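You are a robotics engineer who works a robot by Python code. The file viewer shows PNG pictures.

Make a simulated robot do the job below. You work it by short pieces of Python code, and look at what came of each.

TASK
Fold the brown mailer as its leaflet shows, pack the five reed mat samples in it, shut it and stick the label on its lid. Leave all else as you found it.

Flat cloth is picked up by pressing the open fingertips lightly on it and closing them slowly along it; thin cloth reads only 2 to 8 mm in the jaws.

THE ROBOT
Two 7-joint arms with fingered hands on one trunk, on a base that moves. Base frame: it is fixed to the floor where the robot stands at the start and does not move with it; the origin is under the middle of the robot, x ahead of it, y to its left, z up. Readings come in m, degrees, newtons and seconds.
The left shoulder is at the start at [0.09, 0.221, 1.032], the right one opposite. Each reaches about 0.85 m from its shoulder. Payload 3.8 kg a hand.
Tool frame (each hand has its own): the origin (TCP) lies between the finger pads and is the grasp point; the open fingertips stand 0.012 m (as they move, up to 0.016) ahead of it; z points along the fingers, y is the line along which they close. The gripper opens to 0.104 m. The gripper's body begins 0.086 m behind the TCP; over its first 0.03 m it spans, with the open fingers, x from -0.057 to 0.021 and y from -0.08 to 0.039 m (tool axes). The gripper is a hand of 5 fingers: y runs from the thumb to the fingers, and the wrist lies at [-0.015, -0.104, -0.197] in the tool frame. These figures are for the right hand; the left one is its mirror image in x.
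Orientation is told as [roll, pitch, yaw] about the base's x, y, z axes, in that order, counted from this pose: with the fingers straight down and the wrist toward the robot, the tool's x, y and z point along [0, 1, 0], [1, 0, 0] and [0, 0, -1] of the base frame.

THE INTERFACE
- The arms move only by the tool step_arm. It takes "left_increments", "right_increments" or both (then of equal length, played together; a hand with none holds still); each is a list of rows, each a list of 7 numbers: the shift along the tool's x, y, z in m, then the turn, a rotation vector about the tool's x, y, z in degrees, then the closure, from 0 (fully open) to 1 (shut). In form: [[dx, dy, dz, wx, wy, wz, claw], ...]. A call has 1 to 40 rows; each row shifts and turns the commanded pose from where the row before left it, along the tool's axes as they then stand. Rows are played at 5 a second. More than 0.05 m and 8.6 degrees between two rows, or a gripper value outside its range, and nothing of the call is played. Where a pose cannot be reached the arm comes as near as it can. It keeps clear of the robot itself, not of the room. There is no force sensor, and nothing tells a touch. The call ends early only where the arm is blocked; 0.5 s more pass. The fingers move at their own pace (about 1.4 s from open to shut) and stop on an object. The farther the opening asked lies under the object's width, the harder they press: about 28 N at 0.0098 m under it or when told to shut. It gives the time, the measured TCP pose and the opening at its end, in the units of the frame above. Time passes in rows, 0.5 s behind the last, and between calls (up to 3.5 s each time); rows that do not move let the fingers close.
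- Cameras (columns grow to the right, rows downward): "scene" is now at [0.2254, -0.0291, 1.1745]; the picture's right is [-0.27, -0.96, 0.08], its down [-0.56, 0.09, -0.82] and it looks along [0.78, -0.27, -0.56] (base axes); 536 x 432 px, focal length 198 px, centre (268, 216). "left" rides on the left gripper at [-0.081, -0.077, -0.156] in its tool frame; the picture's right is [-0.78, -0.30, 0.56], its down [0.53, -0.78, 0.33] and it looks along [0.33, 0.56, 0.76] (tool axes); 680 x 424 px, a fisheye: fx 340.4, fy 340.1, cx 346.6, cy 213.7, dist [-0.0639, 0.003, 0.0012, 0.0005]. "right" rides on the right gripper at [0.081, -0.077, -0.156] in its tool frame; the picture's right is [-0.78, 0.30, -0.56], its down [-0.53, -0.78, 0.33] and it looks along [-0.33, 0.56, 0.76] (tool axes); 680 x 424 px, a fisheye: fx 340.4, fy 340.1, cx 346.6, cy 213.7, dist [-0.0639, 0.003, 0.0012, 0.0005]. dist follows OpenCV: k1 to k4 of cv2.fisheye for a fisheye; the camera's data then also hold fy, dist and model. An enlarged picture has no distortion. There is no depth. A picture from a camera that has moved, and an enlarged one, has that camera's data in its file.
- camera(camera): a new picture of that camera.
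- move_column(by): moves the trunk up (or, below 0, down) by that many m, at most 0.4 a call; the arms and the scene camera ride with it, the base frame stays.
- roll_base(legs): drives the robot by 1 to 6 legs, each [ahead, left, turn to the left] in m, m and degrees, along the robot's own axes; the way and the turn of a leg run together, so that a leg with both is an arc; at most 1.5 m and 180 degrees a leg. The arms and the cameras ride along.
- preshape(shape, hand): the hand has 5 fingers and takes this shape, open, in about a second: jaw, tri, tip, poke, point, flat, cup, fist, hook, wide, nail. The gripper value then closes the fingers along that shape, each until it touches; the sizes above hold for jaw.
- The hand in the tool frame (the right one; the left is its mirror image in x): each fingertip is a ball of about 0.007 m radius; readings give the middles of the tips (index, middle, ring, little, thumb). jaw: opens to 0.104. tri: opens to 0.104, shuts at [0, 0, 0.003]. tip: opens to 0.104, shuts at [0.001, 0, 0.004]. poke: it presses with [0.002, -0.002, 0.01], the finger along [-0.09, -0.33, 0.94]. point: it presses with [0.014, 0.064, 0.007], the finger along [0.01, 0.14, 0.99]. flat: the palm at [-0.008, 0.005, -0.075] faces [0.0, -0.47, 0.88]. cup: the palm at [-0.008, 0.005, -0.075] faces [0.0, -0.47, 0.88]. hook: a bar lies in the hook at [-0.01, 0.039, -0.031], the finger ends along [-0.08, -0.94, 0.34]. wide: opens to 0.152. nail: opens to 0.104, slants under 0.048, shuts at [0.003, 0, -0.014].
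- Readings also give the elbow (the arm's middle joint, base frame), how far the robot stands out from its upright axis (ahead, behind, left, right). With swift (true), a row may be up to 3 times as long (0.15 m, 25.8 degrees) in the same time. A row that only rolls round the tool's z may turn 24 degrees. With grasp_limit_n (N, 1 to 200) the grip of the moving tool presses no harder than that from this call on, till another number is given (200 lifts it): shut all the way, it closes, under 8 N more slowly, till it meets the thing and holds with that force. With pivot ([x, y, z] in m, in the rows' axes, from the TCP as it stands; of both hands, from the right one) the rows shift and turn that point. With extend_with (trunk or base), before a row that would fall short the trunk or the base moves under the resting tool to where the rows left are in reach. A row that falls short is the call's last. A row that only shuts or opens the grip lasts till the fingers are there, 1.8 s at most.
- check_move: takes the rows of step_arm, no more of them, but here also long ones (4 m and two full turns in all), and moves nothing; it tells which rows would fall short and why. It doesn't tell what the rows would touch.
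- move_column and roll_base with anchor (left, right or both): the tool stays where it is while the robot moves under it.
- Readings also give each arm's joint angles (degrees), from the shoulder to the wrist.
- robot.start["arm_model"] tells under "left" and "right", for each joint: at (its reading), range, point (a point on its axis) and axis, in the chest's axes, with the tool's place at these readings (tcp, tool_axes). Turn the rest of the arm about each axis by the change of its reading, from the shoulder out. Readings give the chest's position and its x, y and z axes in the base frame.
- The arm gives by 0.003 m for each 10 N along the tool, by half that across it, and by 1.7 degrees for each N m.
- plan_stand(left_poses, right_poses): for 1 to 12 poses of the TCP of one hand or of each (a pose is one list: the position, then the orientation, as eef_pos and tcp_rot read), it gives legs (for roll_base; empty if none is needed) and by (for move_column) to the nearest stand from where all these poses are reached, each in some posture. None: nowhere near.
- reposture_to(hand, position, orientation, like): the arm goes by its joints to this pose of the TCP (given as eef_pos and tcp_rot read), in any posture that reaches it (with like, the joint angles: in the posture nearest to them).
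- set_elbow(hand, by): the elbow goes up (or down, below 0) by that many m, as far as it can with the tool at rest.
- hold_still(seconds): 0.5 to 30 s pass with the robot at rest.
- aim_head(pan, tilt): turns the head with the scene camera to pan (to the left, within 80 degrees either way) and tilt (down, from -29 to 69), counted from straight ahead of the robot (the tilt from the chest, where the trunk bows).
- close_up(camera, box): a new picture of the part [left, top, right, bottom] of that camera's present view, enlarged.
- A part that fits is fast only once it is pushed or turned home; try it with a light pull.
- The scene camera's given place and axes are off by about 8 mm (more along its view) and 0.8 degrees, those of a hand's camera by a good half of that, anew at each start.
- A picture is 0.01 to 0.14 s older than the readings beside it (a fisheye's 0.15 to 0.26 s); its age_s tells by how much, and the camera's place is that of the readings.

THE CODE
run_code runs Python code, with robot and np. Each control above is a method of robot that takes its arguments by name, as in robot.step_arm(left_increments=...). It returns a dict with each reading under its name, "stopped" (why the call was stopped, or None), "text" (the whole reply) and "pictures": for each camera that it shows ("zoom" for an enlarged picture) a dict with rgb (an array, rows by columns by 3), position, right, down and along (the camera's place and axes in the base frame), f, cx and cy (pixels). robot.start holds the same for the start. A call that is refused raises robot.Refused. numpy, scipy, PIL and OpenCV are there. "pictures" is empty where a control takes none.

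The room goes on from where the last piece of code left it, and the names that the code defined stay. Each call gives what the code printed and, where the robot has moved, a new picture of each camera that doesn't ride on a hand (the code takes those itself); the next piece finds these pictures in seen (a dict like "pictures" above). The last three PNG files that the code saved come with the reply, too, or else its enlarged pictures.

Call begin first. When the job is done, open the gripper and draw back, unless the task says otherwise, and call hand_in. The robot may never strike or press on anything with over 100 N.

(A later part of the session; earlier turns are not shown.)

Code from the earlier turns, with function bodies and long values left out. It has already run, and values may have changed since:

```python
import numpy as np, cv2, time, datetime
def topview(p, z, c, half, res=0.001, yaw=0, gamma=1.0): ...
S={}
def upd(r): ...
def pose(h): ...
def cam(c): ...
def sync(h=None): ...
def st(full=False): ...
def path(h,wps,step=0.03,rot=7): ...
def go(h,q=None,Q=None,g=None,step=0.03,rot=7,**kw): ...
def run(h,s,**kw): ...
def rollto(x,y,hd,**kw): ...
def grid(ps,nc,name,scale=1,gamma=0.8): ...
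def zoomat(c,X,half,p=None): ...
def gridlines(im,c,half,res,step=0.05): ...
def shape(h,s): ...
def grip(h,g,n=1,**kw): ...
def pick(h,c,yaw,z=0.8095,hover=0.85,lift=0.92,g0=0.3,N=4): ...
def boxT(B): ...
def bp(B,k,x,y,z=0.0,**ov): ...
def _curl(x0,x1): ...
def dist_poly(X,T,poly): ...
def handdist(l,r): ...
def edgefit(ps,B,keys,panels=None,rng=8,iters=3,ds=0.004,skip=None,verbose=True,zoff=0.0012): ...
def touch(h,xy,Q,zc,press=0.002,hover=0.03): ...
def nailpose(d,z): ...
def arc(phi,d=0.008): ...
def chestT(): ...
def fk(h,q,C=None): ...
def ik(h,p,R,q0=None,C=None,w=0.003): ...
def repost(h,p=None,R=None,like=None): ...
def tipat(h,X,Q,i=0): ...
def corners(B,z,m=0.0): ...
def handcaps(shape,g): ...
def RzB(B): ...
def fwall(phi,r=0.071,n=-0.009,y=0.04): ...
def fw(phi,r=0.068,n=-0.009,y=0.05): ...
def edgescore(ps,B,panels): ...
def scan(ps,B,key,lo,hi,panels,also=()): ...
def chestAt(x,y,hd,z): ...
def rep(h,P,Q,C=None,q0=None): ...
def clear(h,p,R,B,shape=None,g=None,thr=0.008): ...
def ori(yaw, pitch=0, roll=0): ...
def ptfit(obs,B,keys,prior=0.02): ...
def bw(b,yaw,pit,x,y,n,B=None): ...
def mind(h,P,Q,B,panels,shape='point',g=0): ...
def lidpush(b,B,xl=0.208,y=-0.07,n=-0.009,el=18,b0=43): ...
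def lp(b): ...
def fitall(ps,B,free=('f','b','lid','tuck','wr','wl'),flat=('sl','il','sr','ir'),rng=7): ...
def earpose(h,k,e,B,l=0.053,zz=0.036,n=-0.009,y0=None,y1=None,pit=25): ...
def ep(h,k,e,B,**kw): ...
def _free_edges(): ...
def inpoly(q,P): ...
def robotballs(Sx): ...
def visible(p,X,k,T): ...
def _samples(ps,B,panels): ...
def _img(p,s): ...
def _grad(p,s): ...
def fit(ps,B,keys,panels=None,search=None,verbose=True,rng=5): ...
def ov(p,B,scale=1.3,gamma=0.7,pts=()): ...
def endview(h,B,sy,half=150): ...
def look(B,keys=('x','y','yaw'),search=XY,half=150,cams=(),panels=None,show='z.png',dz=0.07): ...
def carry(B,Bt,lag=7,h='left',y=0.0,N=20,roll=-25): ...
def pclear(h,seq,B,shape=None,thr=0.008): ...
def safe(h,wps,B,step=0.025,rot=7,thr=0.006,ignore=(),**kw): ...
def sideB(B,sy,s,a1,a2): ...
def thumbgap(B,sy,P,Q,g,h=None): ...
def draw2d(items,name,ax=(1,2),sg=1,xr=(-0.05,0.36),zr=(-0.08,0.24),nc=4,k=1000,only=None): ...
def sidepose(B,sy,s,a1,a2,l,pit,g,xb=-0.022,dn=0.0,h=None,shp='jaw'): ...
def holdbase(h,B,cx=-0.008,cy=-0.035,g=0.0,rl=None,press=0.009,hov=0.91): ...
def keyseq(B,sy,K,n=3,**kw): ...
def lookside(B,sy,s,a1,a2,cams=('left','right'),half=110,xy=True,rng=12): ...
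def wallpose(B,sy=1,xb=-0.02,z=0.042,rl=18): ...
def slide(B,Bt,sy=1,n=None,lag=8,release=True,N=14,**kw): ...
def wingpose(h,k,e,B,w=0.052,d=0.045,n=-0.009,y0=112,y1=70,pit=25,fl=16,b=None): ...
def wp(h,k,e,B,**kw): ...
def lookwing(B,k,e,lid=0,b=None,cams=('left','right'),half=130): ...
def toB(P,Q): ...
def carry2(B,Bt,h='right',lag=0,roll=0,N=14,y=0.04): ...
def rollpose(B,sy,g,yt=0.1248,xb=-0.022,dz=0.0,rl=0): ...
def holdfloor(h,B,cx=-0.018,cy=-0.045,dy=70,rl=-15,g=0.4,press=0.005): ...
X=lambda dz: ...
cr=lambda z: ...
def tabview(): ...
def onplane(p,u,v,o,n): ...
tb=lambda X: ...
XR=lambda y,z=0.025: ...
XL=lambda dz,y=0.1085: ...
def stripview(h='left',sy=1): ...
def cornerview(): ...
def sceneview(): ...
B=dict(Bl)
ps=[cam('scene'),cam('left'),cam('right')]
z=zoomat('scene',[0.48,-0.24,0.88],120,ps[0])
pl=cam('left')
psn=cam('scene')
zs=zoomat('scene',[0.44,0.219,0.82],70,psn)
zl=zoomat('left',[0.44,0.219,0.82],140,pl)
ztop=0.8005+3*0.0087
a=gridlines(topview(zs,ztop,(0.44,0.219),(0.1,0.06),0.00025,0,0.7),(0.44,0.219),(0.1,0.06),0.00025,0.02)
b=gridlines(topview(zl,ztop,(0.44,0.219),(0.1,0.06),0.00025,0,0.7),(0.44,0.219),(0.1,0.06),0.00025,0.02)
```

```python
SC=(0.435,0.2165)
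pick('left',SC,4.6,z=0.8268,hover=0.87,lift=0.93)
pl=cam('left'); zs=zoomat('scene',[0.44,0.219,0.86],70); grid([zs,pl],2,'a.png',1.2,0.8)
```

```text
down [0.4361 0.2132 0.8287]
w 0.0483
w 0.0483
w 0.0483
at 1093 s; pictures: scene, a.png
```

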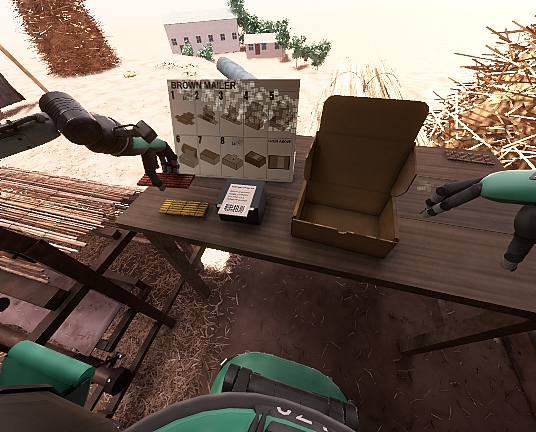

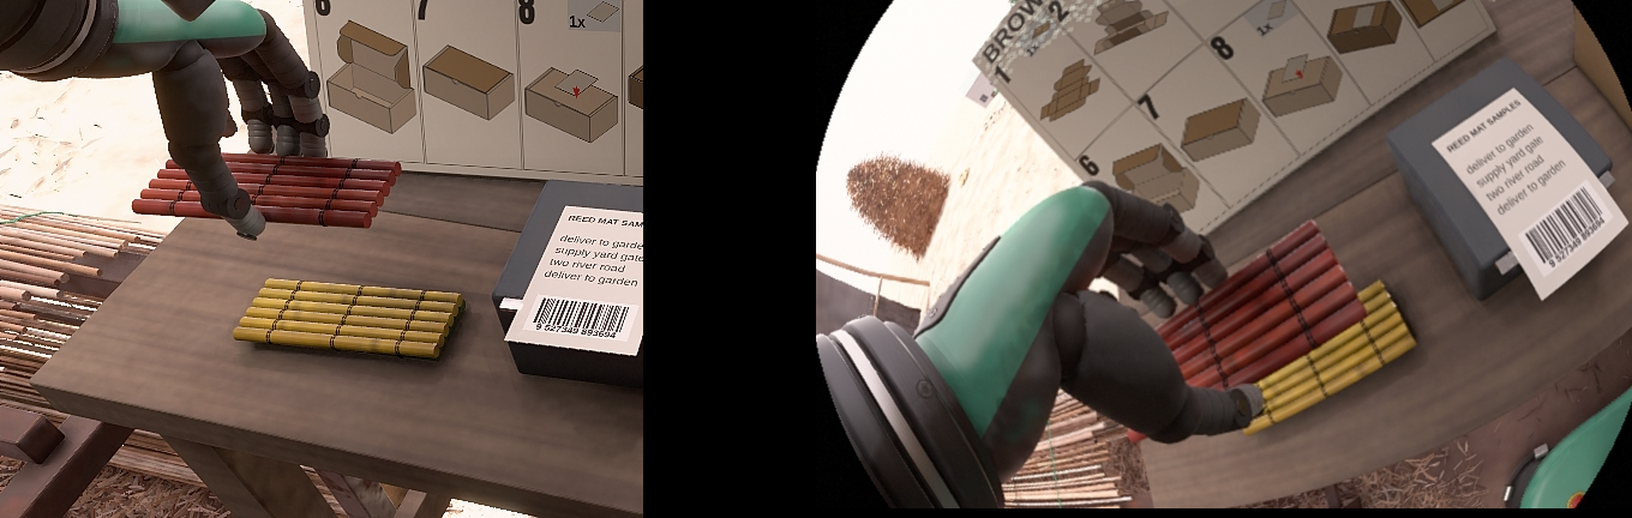

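```python
upd(robot.aim_head(pan=-5,tilt=45))
def carryto(h,wps,B,g=0.45,step=0.02,rot=5,thr=0.006):
    s=path(h,wps,step,rot); c=pclear(h,[(p,R,g) for p,R,_ in s],B,thr=0.015); print('clear',c)
    if any(v[0]<thr*1000 for v in c.values()): raise RuntimeError('near')
    run(h,s); print('w',S[h+'_grip_width'])
Pb=bp(B,'base',-0.006,-0.004); Qb=ori(B['yaw'])
print(clear('left',np.array([Pb[0],Pb[1],0.812]),Qb,B,'jaw',0.42,thr=0.03))
carryto('left',[([0.39,0.10,0.94],ori(0)),([0.39,-0.235,0.94],Qb),([Pb[0]-0.01,Pb[1],0.915],Qb)],B)
sync('left'); st()
pl=cam('left'); zs=zoomat('scene',bp(B,'base',0,0,0.08),90)
B=fit([zs,pl],B,('x','y','yaw'),('base','f','b','sl','sr','tl','tr'))
grid([ov(zs,B,1.3),ov(pl,B,1.3)],2,'a.png',1,1)
```

```text
{'base': (-2, (11, 37, 4)), 'f': (18, (0, -38, 3)), 'b': (19, (10, 50, -36)), 'table': (1, (11, 37, 4))}
clear {}
w 0.0481
left: p=[ 0.4649 -0.2438  0.9162] rpy=[-0.2  0.2 -3.8] w=0.0481 jaw elb=[0.302 0.103 1.1  ] q=[93.9, 16.9, -86.4, 101.3, 48.9, -86.5, 80.7] err=[0. 0. 0.]mm 0.0deg
right: p=[ 0.3596 -0.4003  0.9794] rpy=[-0.  -0.2 44.9] w=0.1027 jaw elb=[ 0.04  -0.688  1.133] q=[97.5, 89.9, -78.1, 133.4, 97.7, -60.2, -1.4] err=[ 0.2 -0.2 -0.1]mm 0.0deg
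base [-0.0454 -0.1743 -0.3   ] chest [-0.0266 -0.1745  1.1329] t 1100.0
fit {'x': 0.477, 'y': -0.2407, 'yaw': -4.3} inl 0.95 195
at 1100 s; pictures: scene, a.png
```

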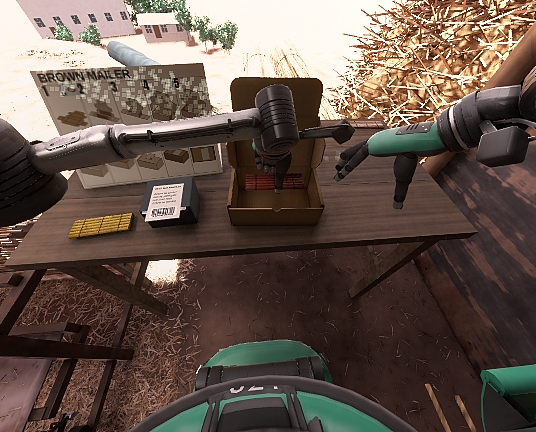

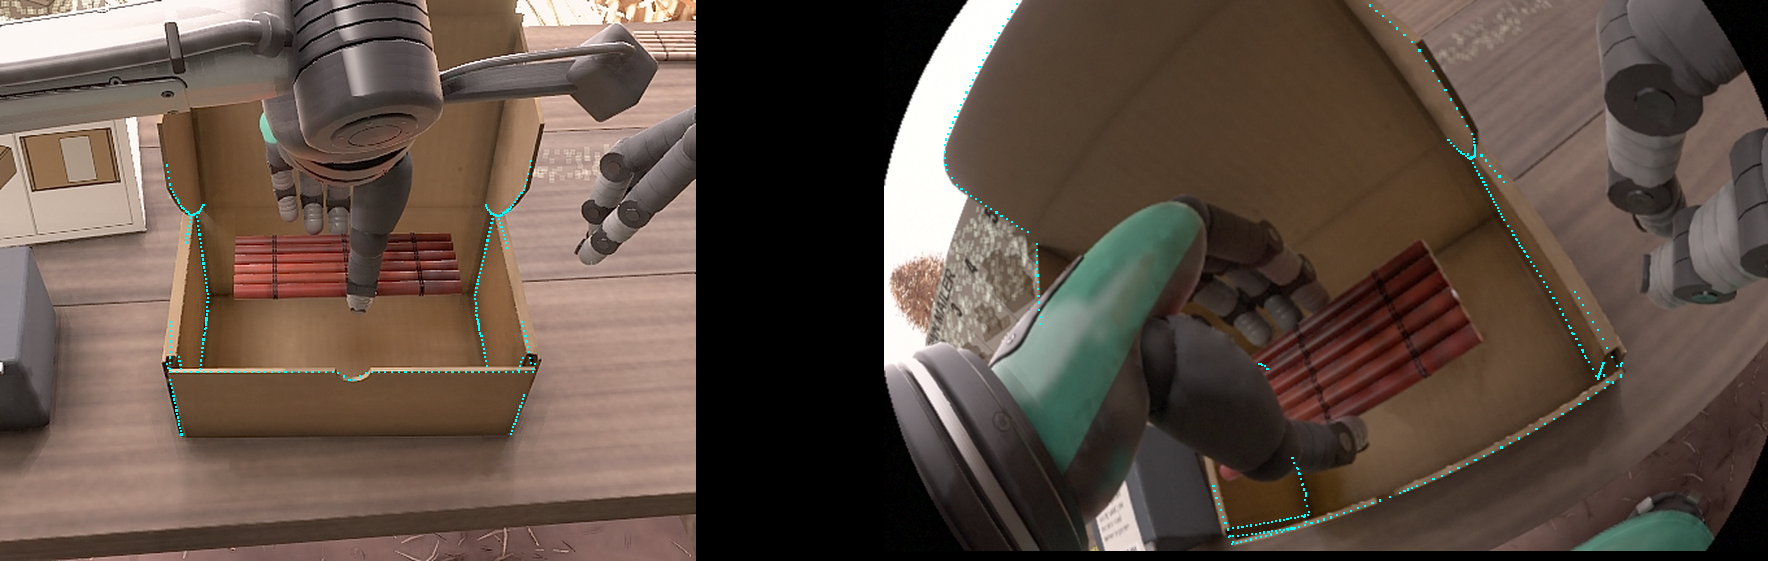

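```python
def place(h,B,zc,xb=-0.001,yb=-0.004,up=0.915,gr=0.42):
    Pb=bp(B,'base',xb,yb); Qb=ori(B['yaw'])
    carryto(h,[([Pb[0],Pb[1],zc+0.05],Qb),([Pb[0],Pb[1],zc+0.012],Qb)],B,step=0.015,thr=0.005); sync(h)
    go(h,[Pb[0],Pb[1],zc],Qb,step=0.005); print('down',pose(h)[0],S[h+'_grip_width'])
    grip(h,gr); upd(robot.hold_still(seconds=0.5)); print('w',S[h+'_grip_width'])
    go(h,[Pb[0],Pb[1],zc+0.02],step=0.008); go(h,[Pb[0]-0.008,Pb[1],up],step=0.02)
place('left',B,0.8145)
pl=cam('left')
Qb=ori(B['yaw'])
safe('left',[([0.39,-0.235,0.94],Qb),([0.39,0.10,0.94],ori(0),0.3),([0.42,0.19,0.93],ori(3.5),0.3)],B,step=0.035); sync('left')
zl=zoomat('left',[0.44,0.219,0.82],140)
ztop=0.8005+2*0.0087
b=gridlines(topview(zl,ztop,(0.44,0.219),(0.1,0.06),0.00025,0,0.7),(0.44,0.219),(0.1,0.06),0.00025,0.02)
grid([pl,b],2,'a.png',1,0.85)
```

```text
clear {'base': (13, (11, 35, 4), 6)}
w 0.0482
down [ 0.476  -0.2459  0.8163] 0.0482
w 0.0617
clear {}
at 1111 s; pictures: scene, a.png
```

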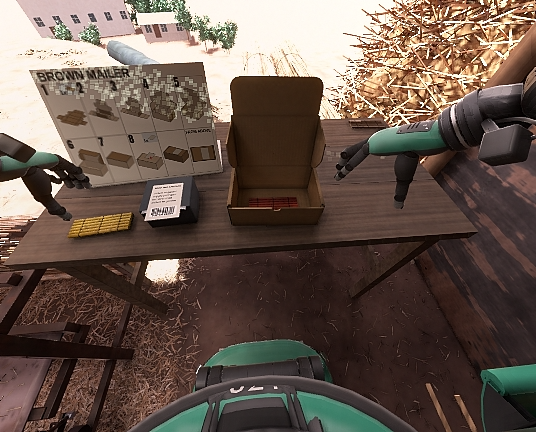

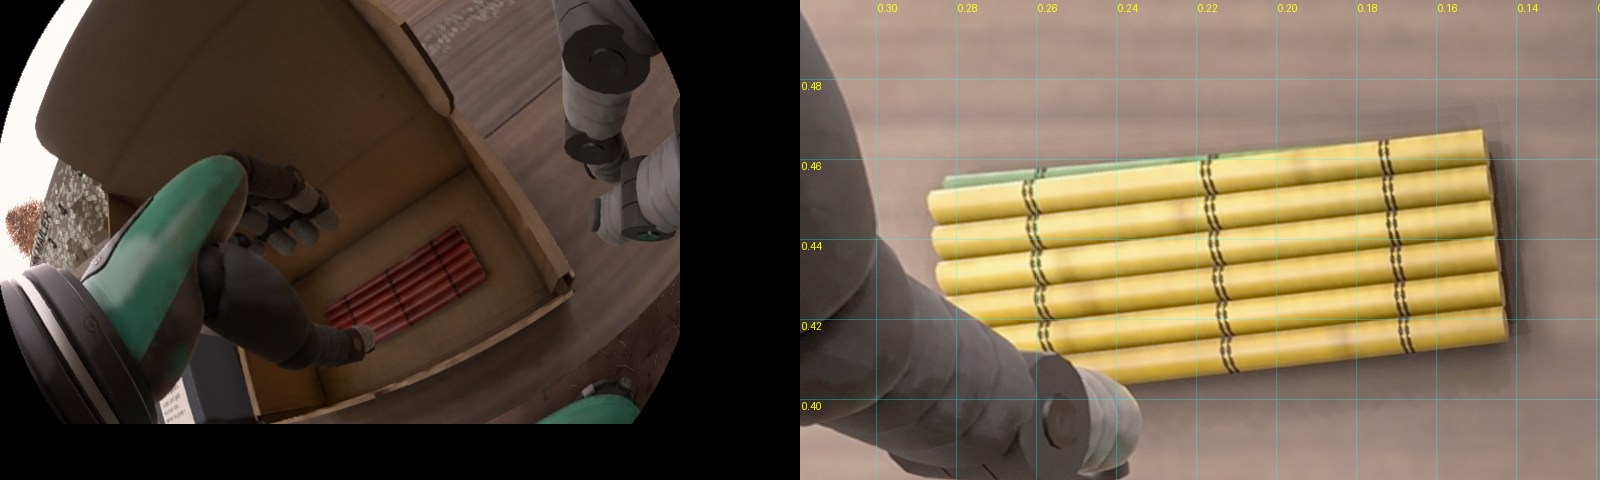

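```python
pick('left',(0.4335,0.2135),6.0,z=0.8182,hover=0.87,lift=0.93)
pl=cam('left'); zs=zoomat('scene',[0.44,0.219,0.86],70); grid([zs,pl],2,'a.png',1.2,0.8)
```

```text
down [0.4334 0.2141 0.8208]
w 0.0493
w 0.0493
w 0.0496
at 1119 s; pictures: scene, a.png
```

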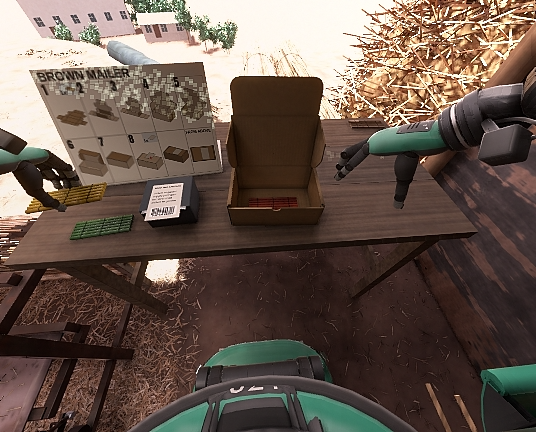

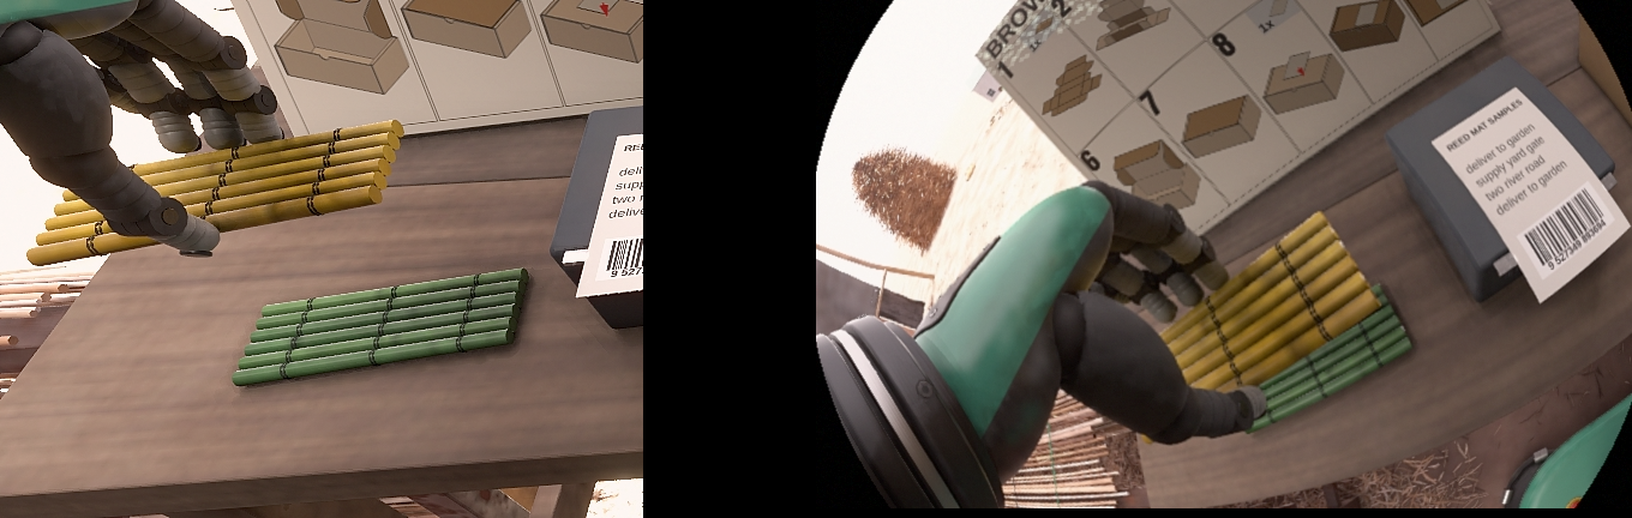

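```python
Pb=bp(B,'base',-0.006,-0.002); Qb=ori(B['yaw'])
carryto('left',[([0.39,0.10,0.945],ori(0)),([0.39,-0.235,0.945],Qb),([Pb[0]-0.01,Pb[1],0.915],Qb)],B); sync('left')
if S['left_grip_width']<0.04: raise RuntimeError('lost')
place('left',B,0.8235,yb=-0.001)
pl=cam('left')
safe('left',[([0.39,-0.235,0.94],Qb),([0.39,0.10,0.94],ori(0),0.3),([0.42,0.19,0.93],ori(3.5),0.3)],B,step=0.035); sync('left')
zl=zoomat('left',[0.44,0.219,0.81],140)
b=gridlines(topview(zl,0.8075,(0.44,0.219),(0.1,0.06),0.00025,0,0.7),(0.44,0.219),(0.1,0.06),0.00025,0.02)
grid([pl,b],2,'a.png',1,0.85)
```

```text
clear {}
w 0.0501
clear {}
w 0.0497
down [ 0.4753 -0.2403  0.8249] 0.0498
w 0.0615
clear {}
at 1136 s; pictures: scene, a.png
```

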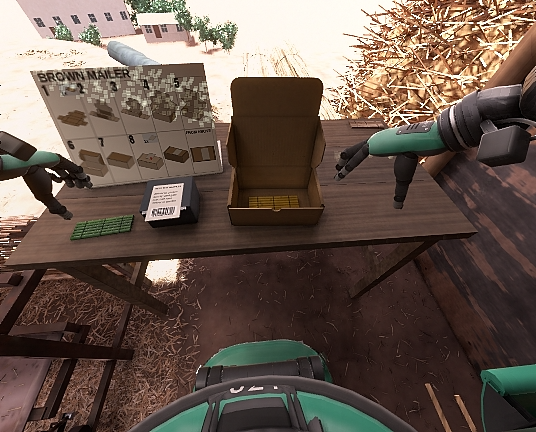

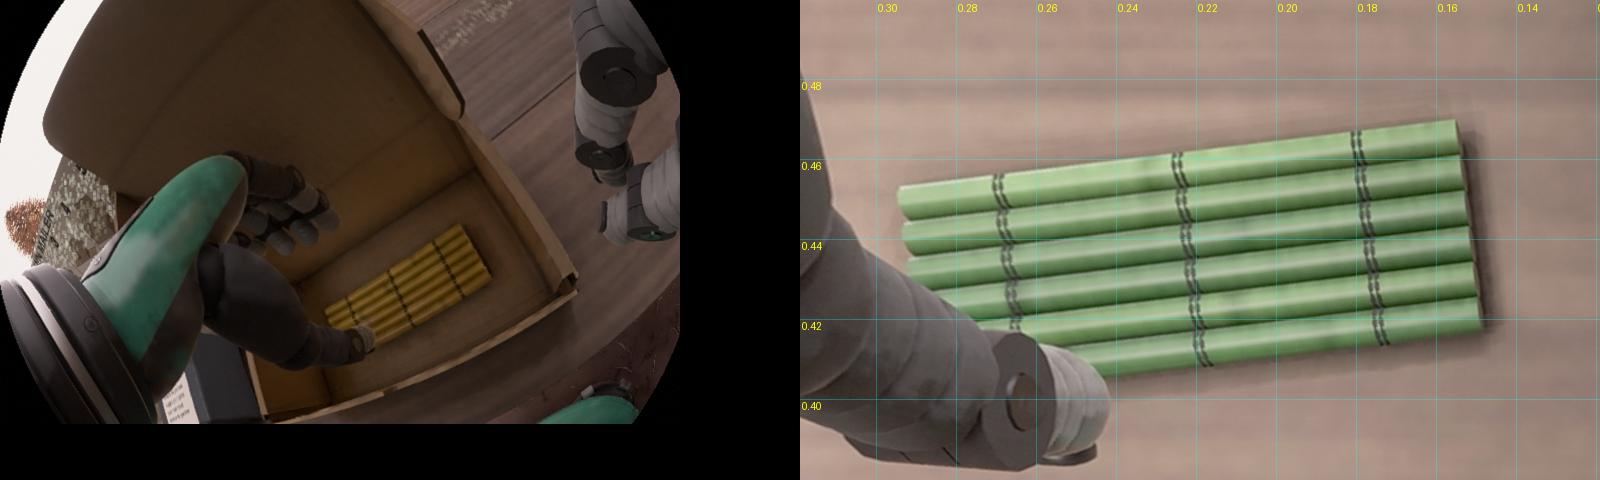

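```python
pick('left',(0.435,0.2205),6.7,z=0.8095,hover=0.86,lift=0.93)
pl=cam('left'); zs=zoomat('scene',[0.44,0.219,0.86],70); grid([zs,pl],2,'a.png',1.0,0.8)
```

```text
down [0.4329 0.2208 0.8126]
w 0.048
w 0.048
w 0.048
at 1144 s; pictures: scene, a.png
```

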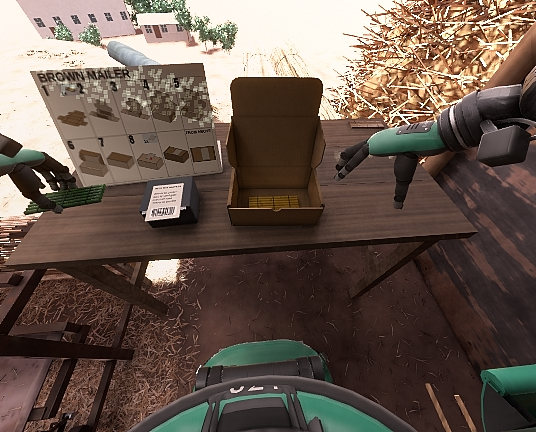

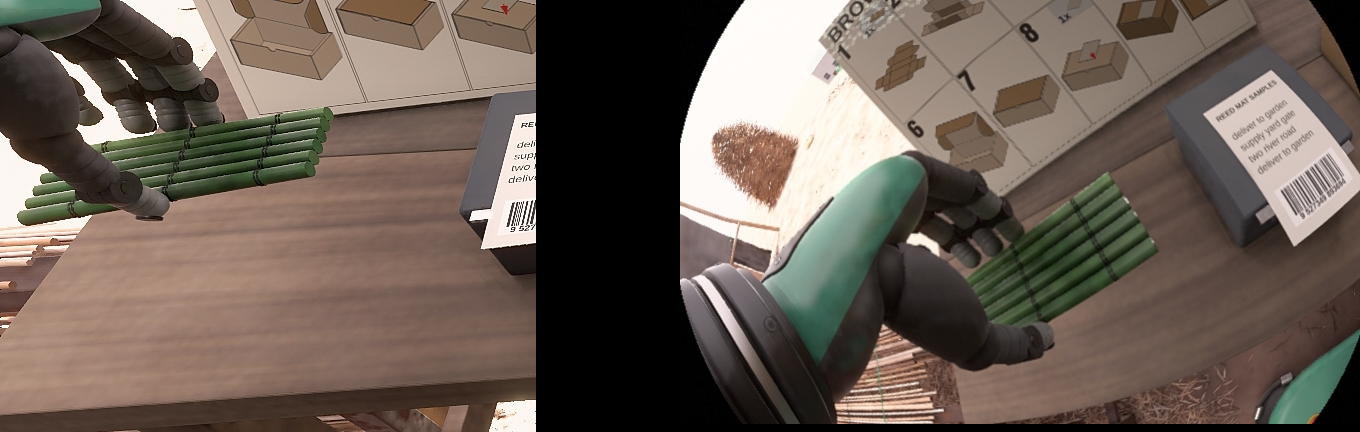

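```python
Pb=bp(B,'base',-0.006,-0.002); Qb=ori(B['yaw'])
carryto('left',[([0.39,0.10,0.945],ori(0)),([0.39,-0.235,0.945],Qb),([Pb[0]-0.01,Pb[1],0.915],Qb)],B); sync('left')
if S['left_grip_width']<0.04: raise RuntimeError('lost')
place('left',B,0.8315,yb=-0.001)
pl=cam('left')
safe('left',[([0.39,-0.235,0.945],Qb),([0.38,0.0,0.96],ori(-10),0.3)],B,step=0.035); sync('left')
zs=zoomat('scene',bp(B,'base',0,0,0.05),70)
grid([pl,zs],2,'a.png',1.2,0.75)
for hd in [(0.12,-0.30,0,1.04),(0.10,-0.30,0,1.04),(0.12,-0.30,0,1.0),(0.12,-0.30,0,1.08)]:
    C=chestAt(*hd); print(hd)
    rep('right',[0.895,-0.686,0.812],ori(-5),C); rep('right',[0.815,-0.223,0.812],ori(87,0,-15),C); rep('right',[0.476,-0.24,0.84],ori(-4),C)
```

```text
clear {}
w 0.048
clear {}
w 0.048
down [ 0.4748 -0.2422  0.8333] 0.048
w 0.061
clear {}
(0.12, -0.3, 0, 1.04)
right [ 0.895 -0.686  0.812] [ 87  29 -33  40  41 -65   1]  0.0 elb [ 0.47 -0.65  0.96] wr [ 0.79 -0.69  1.01]
right [ 0.815 -0.223  0.812] [ 87  -2 -47  45  67 -70 -59]  0.0 elb [ 0.49 -0.49  0.95] wr [ 0.77 -0.33  1.01]
right [ 0.476 -0.24   0.84 ] [123  11 -97 130  69 -97 123]  0.0 elb [ 0.49 -0.55  1.11] wr [ 0.37 -0.25  1.04]
(0.1, -0.3, 0, 1.04)
right [ 0.895 -0.686  0.812] [ 98  20 -35  14  43 -57  -8]  0.0 elb [ 0.47 -0.61  1.01] wr [ 0.79 -0.69  1.01]
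right [ 0.815 -0.223  0.812] [ 93  -7 -47  30  71 -68 -67]  0.0 elb [ 0.47 -0.46  0.98] wr [ 0.77 -0.33  1.01]
right [ 0.476 -0.24   0.84 ] [120  12 -96 128  66 -98 119]  0.0 elb [ 0.48 -0.55  1.09] wr [ 0.37 -0.25  1.04]
(0.12, -0.3, 0, 1.0)
right [ 0.895 -0.686  0.812] [ 89  32 -32  48  41 -72   4]  0.0 elb [ 0.47 -0.66  0.92] wr [ 0.79 -0.69  1.01]
right [ 0.815 -0.223  0.812] [ 92   0 -47  53  67 -75 -54]  0.0 elb [ 0.51 -0.5   0.92] wr [ 0.77 -0.33  1.01]
right [ 0.476 -0.24   0.84 ] [133  11 -92 131  78 -97 123]  0.0 elb [ 0.49 -0.55  1.1 ] wr [ 0.37 -0.25  1.04]
(0.12, -0.3, 0, 1.08)
right [ 0.895 -0.686  0.812] [ 88  23 -35  22  43 -56  -5]  0.0 elb [ 0.47 -0.62  1.02] wr [ 0.79 -0.69  1.01]
right [ 0.815 -0.223  0.812] [ 85  -6 -48  33  69 -65 -67]  0.0 elb [ 0.48 -0.47  1.  ] wr [ 0.77 -0.33  1.01]
right [ 0.476 -0.24   0.84 ] [ 110   11 -100  128   58  -98  121]  0.0 elb [ 0.49 -0.55  1.1 ] wr [ 0.37 -0.25  1.04]
at 1159 s; pictures: scene, a.png
```

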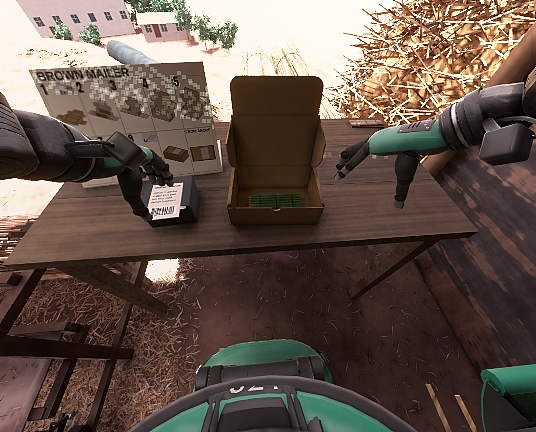

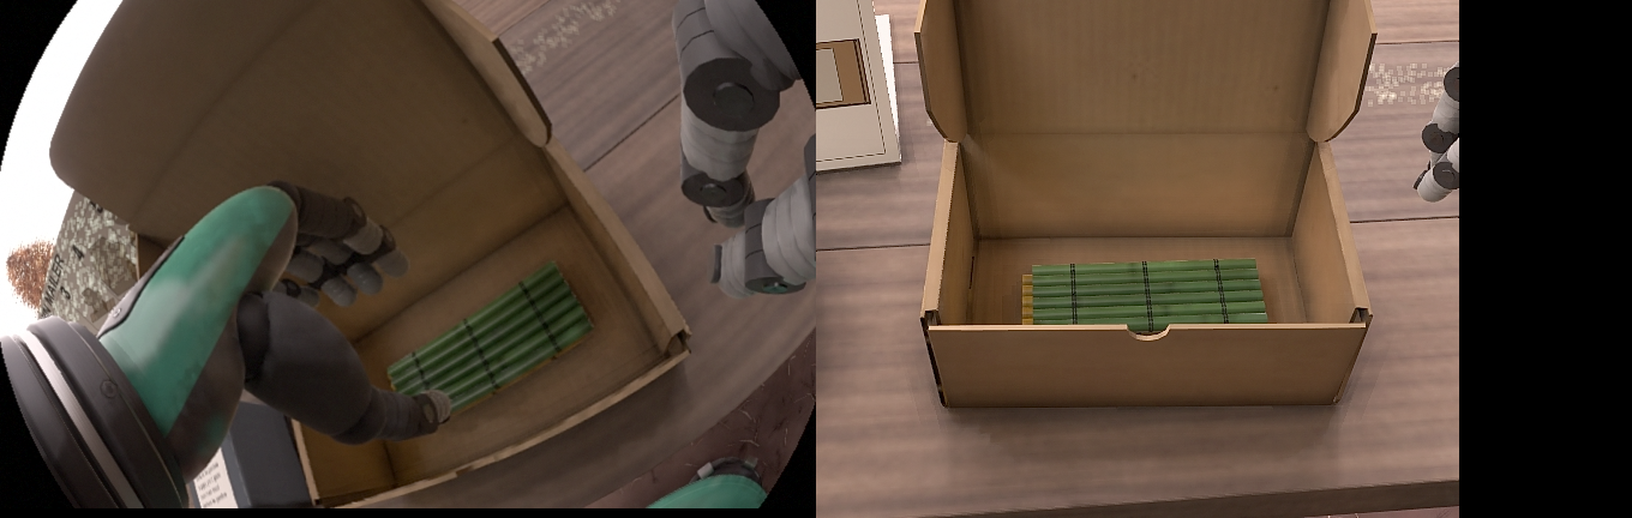

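```python
print([k for k in S]); print({k:S[k] for k in S if 'stand' in k or 'out' in k})
rep('left',[0.27,0.14,1.03],ori(-20,10),q0=S['left_joint angles'])
safe('left',[([0.27,0.14,1.03],ori(-20,10),0.5)],B)
safe('right',[([0.36,-0.46,1.0],ori(20),0.3)],B)
st()
```

```text
['stopped', 'time_s', 'left_eef_pos', 'left_tcp_rot', 'left_grip_width', 'left_shape', 'left_fingertips', 'left_joint angles', 'left_elbow', 'right_eef_pos', 'right_tcp_rot', 'right_grip_width', 'right_shape', 'right_fingertips', 'right_joint angles', 'right_elbow', 'trunk travel left (down, up)', 'robot x, y, heading', 'stands out', 'chest position', 'chest axes', 'head pan, tilt', "left joints allow a turn about the tool's z of", "right joints allow a turn about the tool's z of", 'right hand out of reach, approached as far as the arm can']
{'stands out': [0.499, 0.393, 0.562, 0.58], "left joints allow a turn about the tool's z of": [220.0, -110.0], "right joints allow a turn about the tool's z of": [40.0, -180.0], 'right hand out of reach, approached as far as the arm can': 'row 9 (row 9: the arm is stretched; short by 0.005 m and 1.0 degrees)'}
left [0.27 0.14 1.03] [ 85 133 -59 144 122 -49 -10] ERR 0.014 elb [-0.16  0.28  1.18] wr [0.17 0.22 1.21]
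clear {}
CHECK: left hand would fall short: row 2, 3, 4, 5, 6, 7, 8 (row 2: joint 4 at its end (1 is at the shoulder); short by 0.02 m and 1.0 degrees; the last pose is in reach with the trunk moved by -0.1 m; with extend_with the robot looks for a place from which the rows are in reach)
left fingertips at the last pose, as now bent (base frame): [[0.191, 0.269, 1.033], [0.187, 0.286, 1.033], [0.183, 0.302, 1.037], [0.178, 0.317, 1.051], [0.106, 0.255, 1.019]]
Traceback (most recent call last):
  File "code201", line 3, in <module>
    safe('left',[([0.27,0.14,1.03],ori(-20,10),0.5)],B)
    ~~~~^^^^^^^^^^^^^^^^^^^^^^^^^^^^^^^^^^^^^^^^^^^^^^^
  File "code110", line 13, in safe
    return run(h,s,**kw)
RuntimeError: not reachable
at 1159 s; pictures: scene
```

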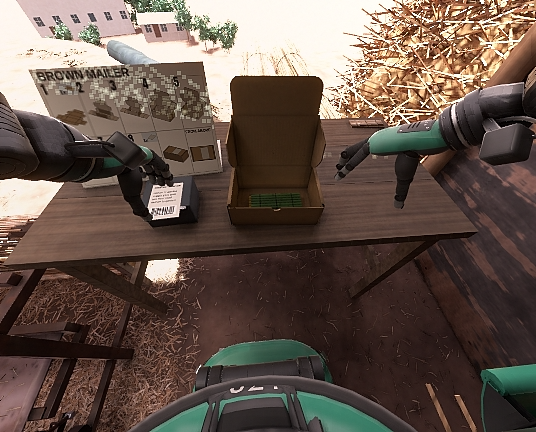

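```python
safe('left',[([0.39,0.22,0.95],ori(10),0.5)],B)
safe('right',[([0.38,-0.48,0.98],ori(15),0.3)],B)
rep('left',[0.39,0.22,0.95],ori(10),chestAt(0.12,-0.30,0,1.06),q0=S['left_joint angles'])
rollto(0.12,-0.30,0,anchor='left'); st(); print(S['stands out'],S['trunk travel left (down, up)'])
```

```text
clear {}
clear {}
left [0.39 0.22 0.95] [127 139 -78 129  94 -83  -1]  0.0 elb [0.01 0.13 0.98] wr [0.28 0.22 1.15]
left: p=[0.3886 0.2188 0.9496] rpy=[0.5 0.  9.8] w=0.0514 jaw elb=[-0.03   0.12   1.183] q=[85.6, 143.8, -81.2, 131.0, 100.2, -46.0, -3.0] err=[0. 0. 0.]mm 0.0deg
right: p=[ 0.5411 -0.6068  0.9807] rpy=[-0.   0.3 15. ] w=0.0718 jaw elb=[ 0.163 -0.815  1.132] q=[95.8, 97.3, -75.9, 133.2, 83.6, -63.0, 23.5] err=[0. 0. 0.]mm 0.0deg
base [ 0.1188 -0.3029 -0.3   ] chest [ 0.137  -0.3003  1.1313] t 1167.9
[0.499, 0.374, 0.586, 0.582] [-0.206, 0.251]
at 1168 s; pictures: scene
```

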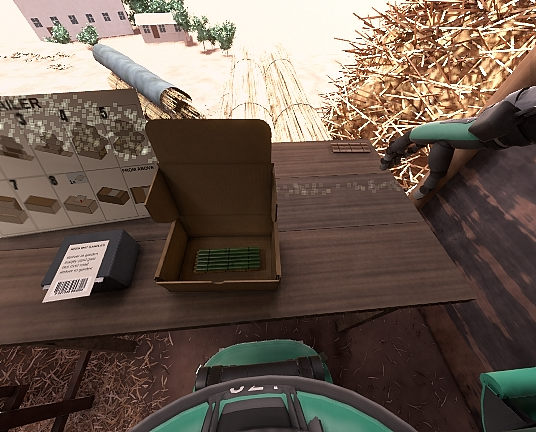

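```python
go('right',[0.70,-0.66,0.95],ori(0)); 
upd(robot.move_column(by=-0.04,anchor='both')); sync(); st()
upd(robot.aim_head(pan=-10,tilt=60)); p=cam('scene'); pl=cam('left'); grid([p,pl],2,'a.png',1.3,0.7)
```

```text
left: p=[0.388  0.2187 0.95  ] rpy=[0.2 0.  9.8] w=0.0517 jaw elb=[-0.031  0.106  1.129] q=[92.2, 146.6, -74.7, 130.8, 105.7, -54.7, -5.4] err=[0. 0. 0.]mm 0.0deg
right: p=[ 0.7015 -0.6602  0.9507] rpy=[ 0.  -0.2 -0.1] w=0.0718 jaw elb=[ 0.294 -0.798  1.083] q=[98.1, 74.2, -74.4, 101.7, 74.0, -68.2, 28.7] err=[0. 0. 0.]mm 0.0deg
base [ 0.1188 -0.3028 -0.3   ] chest [ 0.1519 -0.3009  1.0914] t 1170.8
at 1172 s; pictures: scene, a.png
```

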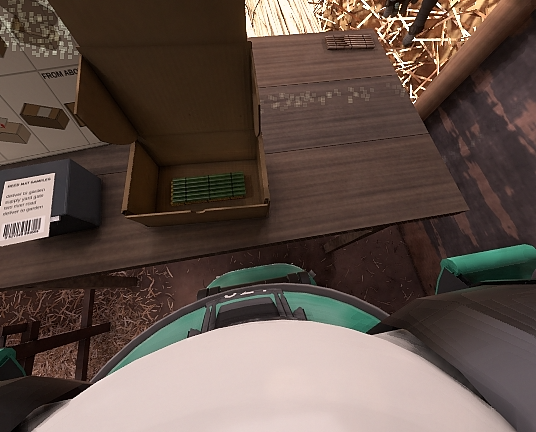

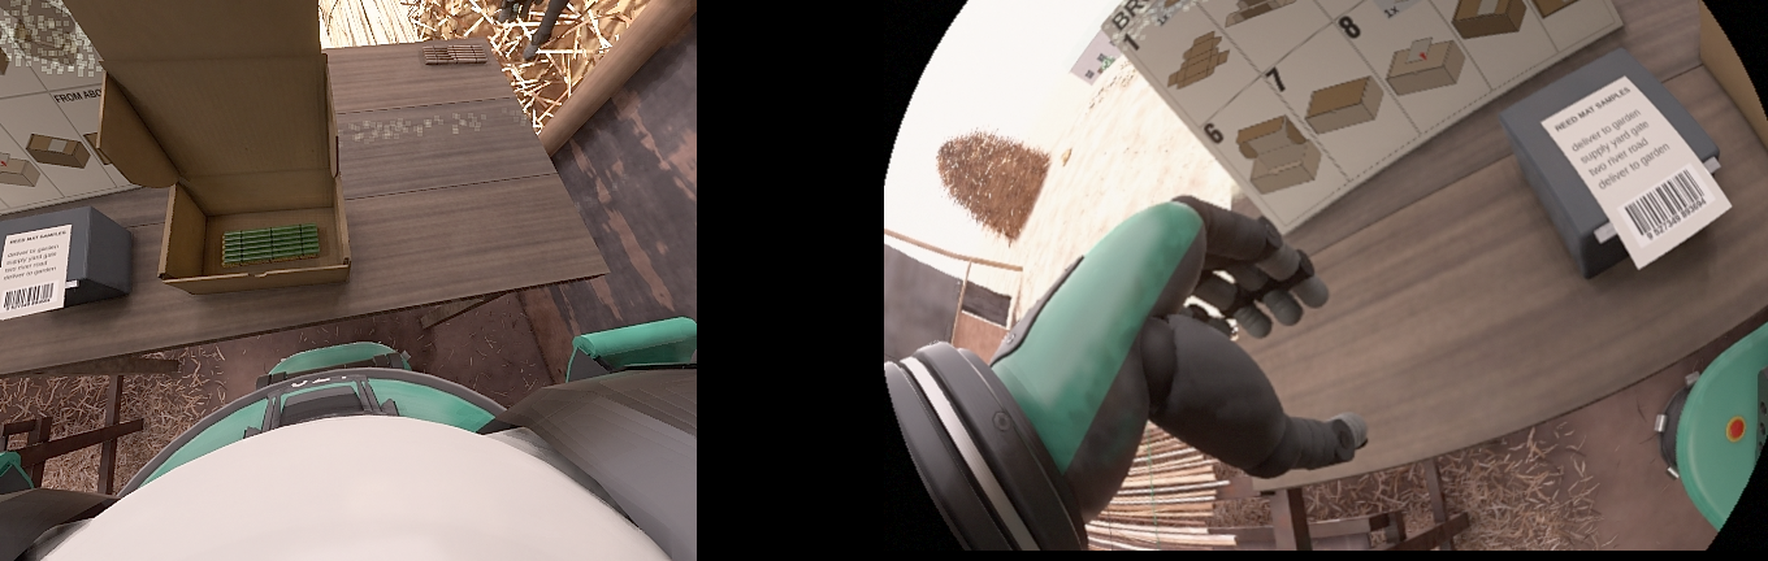

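```python
upd(robot.move_column(by=-0.025,anchor='both')); sync()
upd(robot.aim_head(pan=-20,tilt=35))
go('right',[0.86,-0.68,0.89],ori(-5,8)); sync('right'); st()
c=(0.895,-0.686)
zr=zoomat('right',[*c,0.81],150); zs=zoomat('scene',[*c,0.81],45)
a=gridlines(topview(zs,0.8075,c,(0.1,0.06),0.00025,0,0.7),c,(0.1,0.06),0.00025,0.02)
b=gridlines(topview(zr,0.8075,c,(0.1,0.06),0.00025,0,0.7),c,(0.1,0.06),0.00025,0.02)
grid([a,b],2,'a.png',1,1)
```

```text
left: p=[0.3879 0.2172 0.9499] rpy=[0.3 0.1 9.8] w=0.0517 jaw elb=[-0.022  0.109  1.078] q=[100.0, 146.7, -70.5, 129.7, 107.0, -63.4, -5.4] err=[ 1.2 -1.4  0. ]mm 0.1deg
right: p=[ 0.8593 -0.6794  0.8888] rpy=[ 0.1 -7.8 -4.8] w=0.0718 jaw elb=[ 0.402 -0.734  1.032] q=[97.6, 51.3, -74.8, 66.4, 66.3, -54.6, 22.8] err=[0. 0. 0.]mm 0.0deg
base [ 0.1188 -0.3029 -0.3   ] chest [ 0.1634 -0.3011  1.0617] t 1176.2
at 1176 s; pictures: scene, a.png
```

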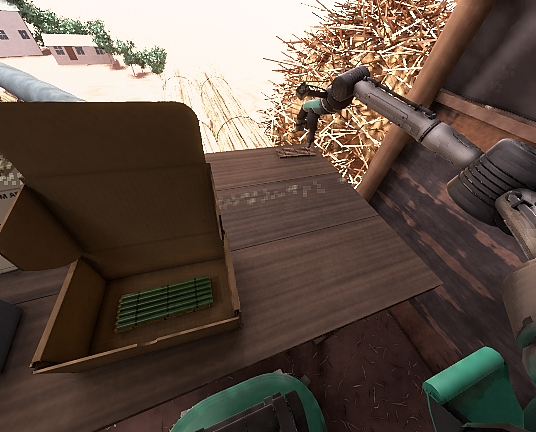

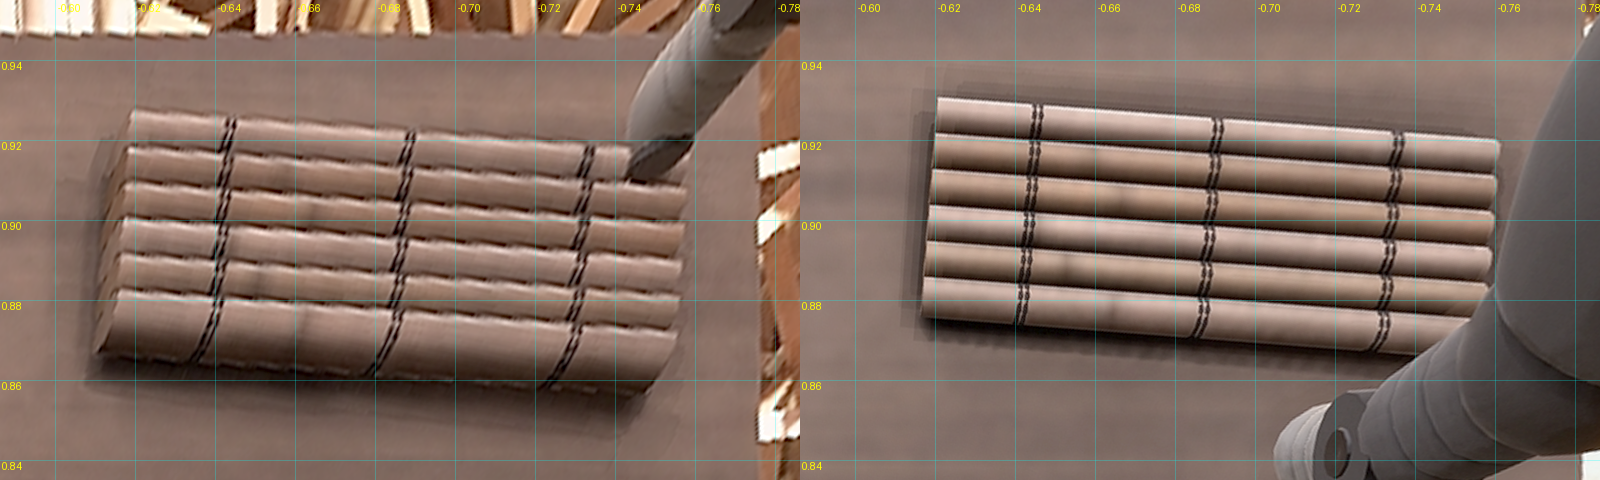

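```python
pick('right',(0.8985,-0.6875),-4.4,z=0.8095,hover=0.85,lift=0.89,g0=0.34)
pr=cam('right'); zs=zoomat('scene',[0.89,-0.688,0.86],45); grid([zs,pr],2,'a.png',1.0,0.8); st()
```

```text
down [ 0.8997 -0.6879  0.8121]
w 0.049
w 0.0487
w 0.0487
left: p=[0.3882 0.2175 0.9496] rpy=[0.3 0.1 9.8] w=0.0517 jaw elb=[-0.022  0.109  1.078] q=[100.0, 146.7, -70.5, 129.7, 106.9, -63.4, -5.4] err=[ 1.5 -1.1 -0.3]mm 0.1deg
right: p=[ 0.8977 -0.6886  0.8913] rpy=[ 0.  -0.2 -4.1] w=0.0487 jaw elb=[ 0.469 -0.641  1.055] q=[103.5, 28.7, -69.5, 25.5, 72.1, -60.3, -1.0] err=[-0.8 -1.1  1.3]mm 0.4deg
base [ 0.1188 -0.3028 -0.3   ] chest [ 0.1639 -0.3004  1.0623] t 1183.6
at 1184 s; pictures: scene, a.png
```

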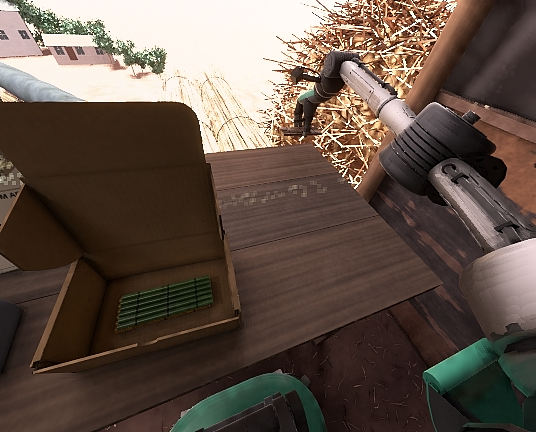

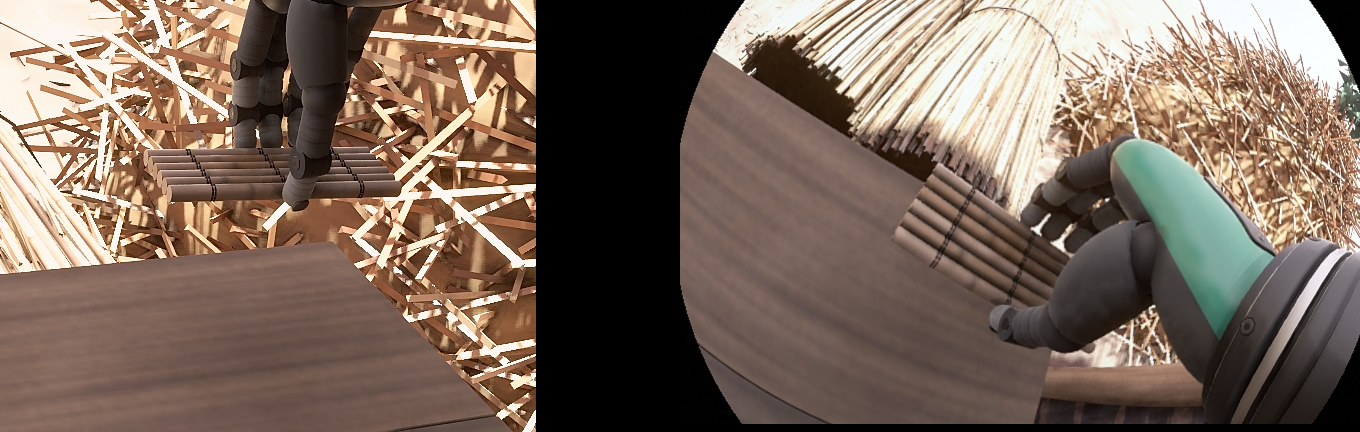

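```python
carryto('right',[([0.78,-0.64,0.89],ori(-4.4)),([0.62,-0.60,0.90],ori(-4.4))],B)
upd(robot.move_column(by=0.065,anchor='both')); sync(); print(S['right_grip_width'])
rollto(-0.02,-0.20,0,anchor='left'); st()
upd(robot.aim_head(pan=-5,tilt=45))
zs=zoomat('scene',bp(B,'base',0,0,0.1),110)
B=fit([zs],B,('x','y','yaw'),('base','f','b','sl','sr','tl','tr'))
grid([ov(zs,B,1.3)],1,'a.png',1,1)
rep('right',[0.476,-0.24,0.84],ori(-4),q0=S['right_joint angles']); rep('right',[0.39,-0.24,0.94],ori(-4),q0=S['right_joint angles']); rep('right',[0.40,-0.4,0.94],ori(-4),q0=S['right_joint angles'])
```

```text
clear {}
w 0.0487
0.0487
left: p=[0.3882 0.2153 0.9492] rpy=[0.5 0.  9.5] w=0.0517 jaw elb=[-0.036  0.306  1.146] q=[88.4, 111.2, -76.7, 131.8, 73.3, -58.7, 37.2] err=[0. 0. 0.]mm 0.0deg
right: p=[ 0.4776 -0.5016  0.9001] rpy=[ 0.   0.  -4.4] w=0.0492 jaw elb=[ 0.107 -0.706  1.115] q=[88.8, 80.3, -83.6, 122.8, 57.0, -63.1, 54.0] err=[0. 0. 0.]mm 0.0deg
base [-0.022  -0.1987 -0.8   ] chest [-0.0018 -0.1984  1.132 ] t 1193.2
fit {'x': 0.4772, 'y': -0.2398, 'yaw': -3.9} inl 0.95 96
right [ 0.476 -0.24   0.84 ] [ 87  35 -92 114  40 -83  87]  0.0 elb [ 0.28 -0.56  1.07] wr [ 0.37 -0.25  1.04]
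right [ 0.39 -0.24  0.94] [111  37 -97 133  60 -90 100]  0.0 elb [ 0.28 -0.58  1.17] wr [ 0.28 -0.25  1.14]
right [ 0.4  -0.4   0.94] [ 94  75 -82 142  56 -81  72]  0.0 elb [ 0.14 -0.7   1.12] wr [ 0.29 -0.41  1.14]
at 1194 s; pictures: scene, a.png
```

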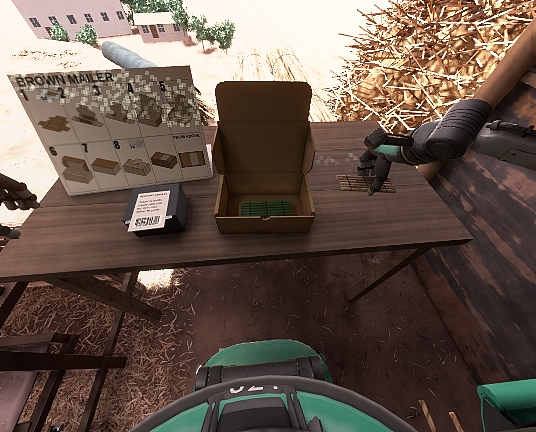

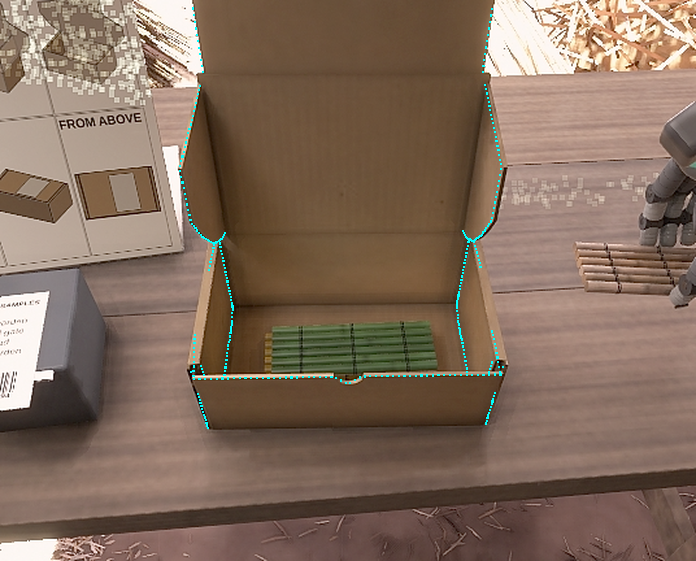

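```python
Pb=bp(B,'base',-0.006,-0.002); Qb=ori(B['yaw'])
carryto('right',[([0.41,-0.47,0.92],Qb),([0.40,-0.40,0.92],Qb),([0.40,-0.26,0.92],Qb),([Pb[0]-0.01,Pb[1],0.915],Qb)],B); sync('right')
if S['right_grip_width']<0.04: raise RuntimeError('lost')
place('right',B,0.8402,yb=0.001)
pr=cam('right'); zr=zoomat('right',bp(B,'base',0.0,0.11,0.02),90,pr)
safe('right',[([0.40,-0.26,0.925],Qb),([0.40,-0.42,0.925],Qb,0.3),([0.45,-0.50,0.93],Qb)],B,step=0.035); sync('right')
zs=zoomat('scene',bp(B,'base',0,0,0.05),70)
grid([pr,zs,zr],3,'a.png',0.95,0.7)
```

```text
clear {}
w 0.049
clear {}
w 0.049
down [ 0.4764 -0.2394  0.841 ] 0.049
w 0.0604
clear {}
at 1207 s; pictures: scene, a.png
```

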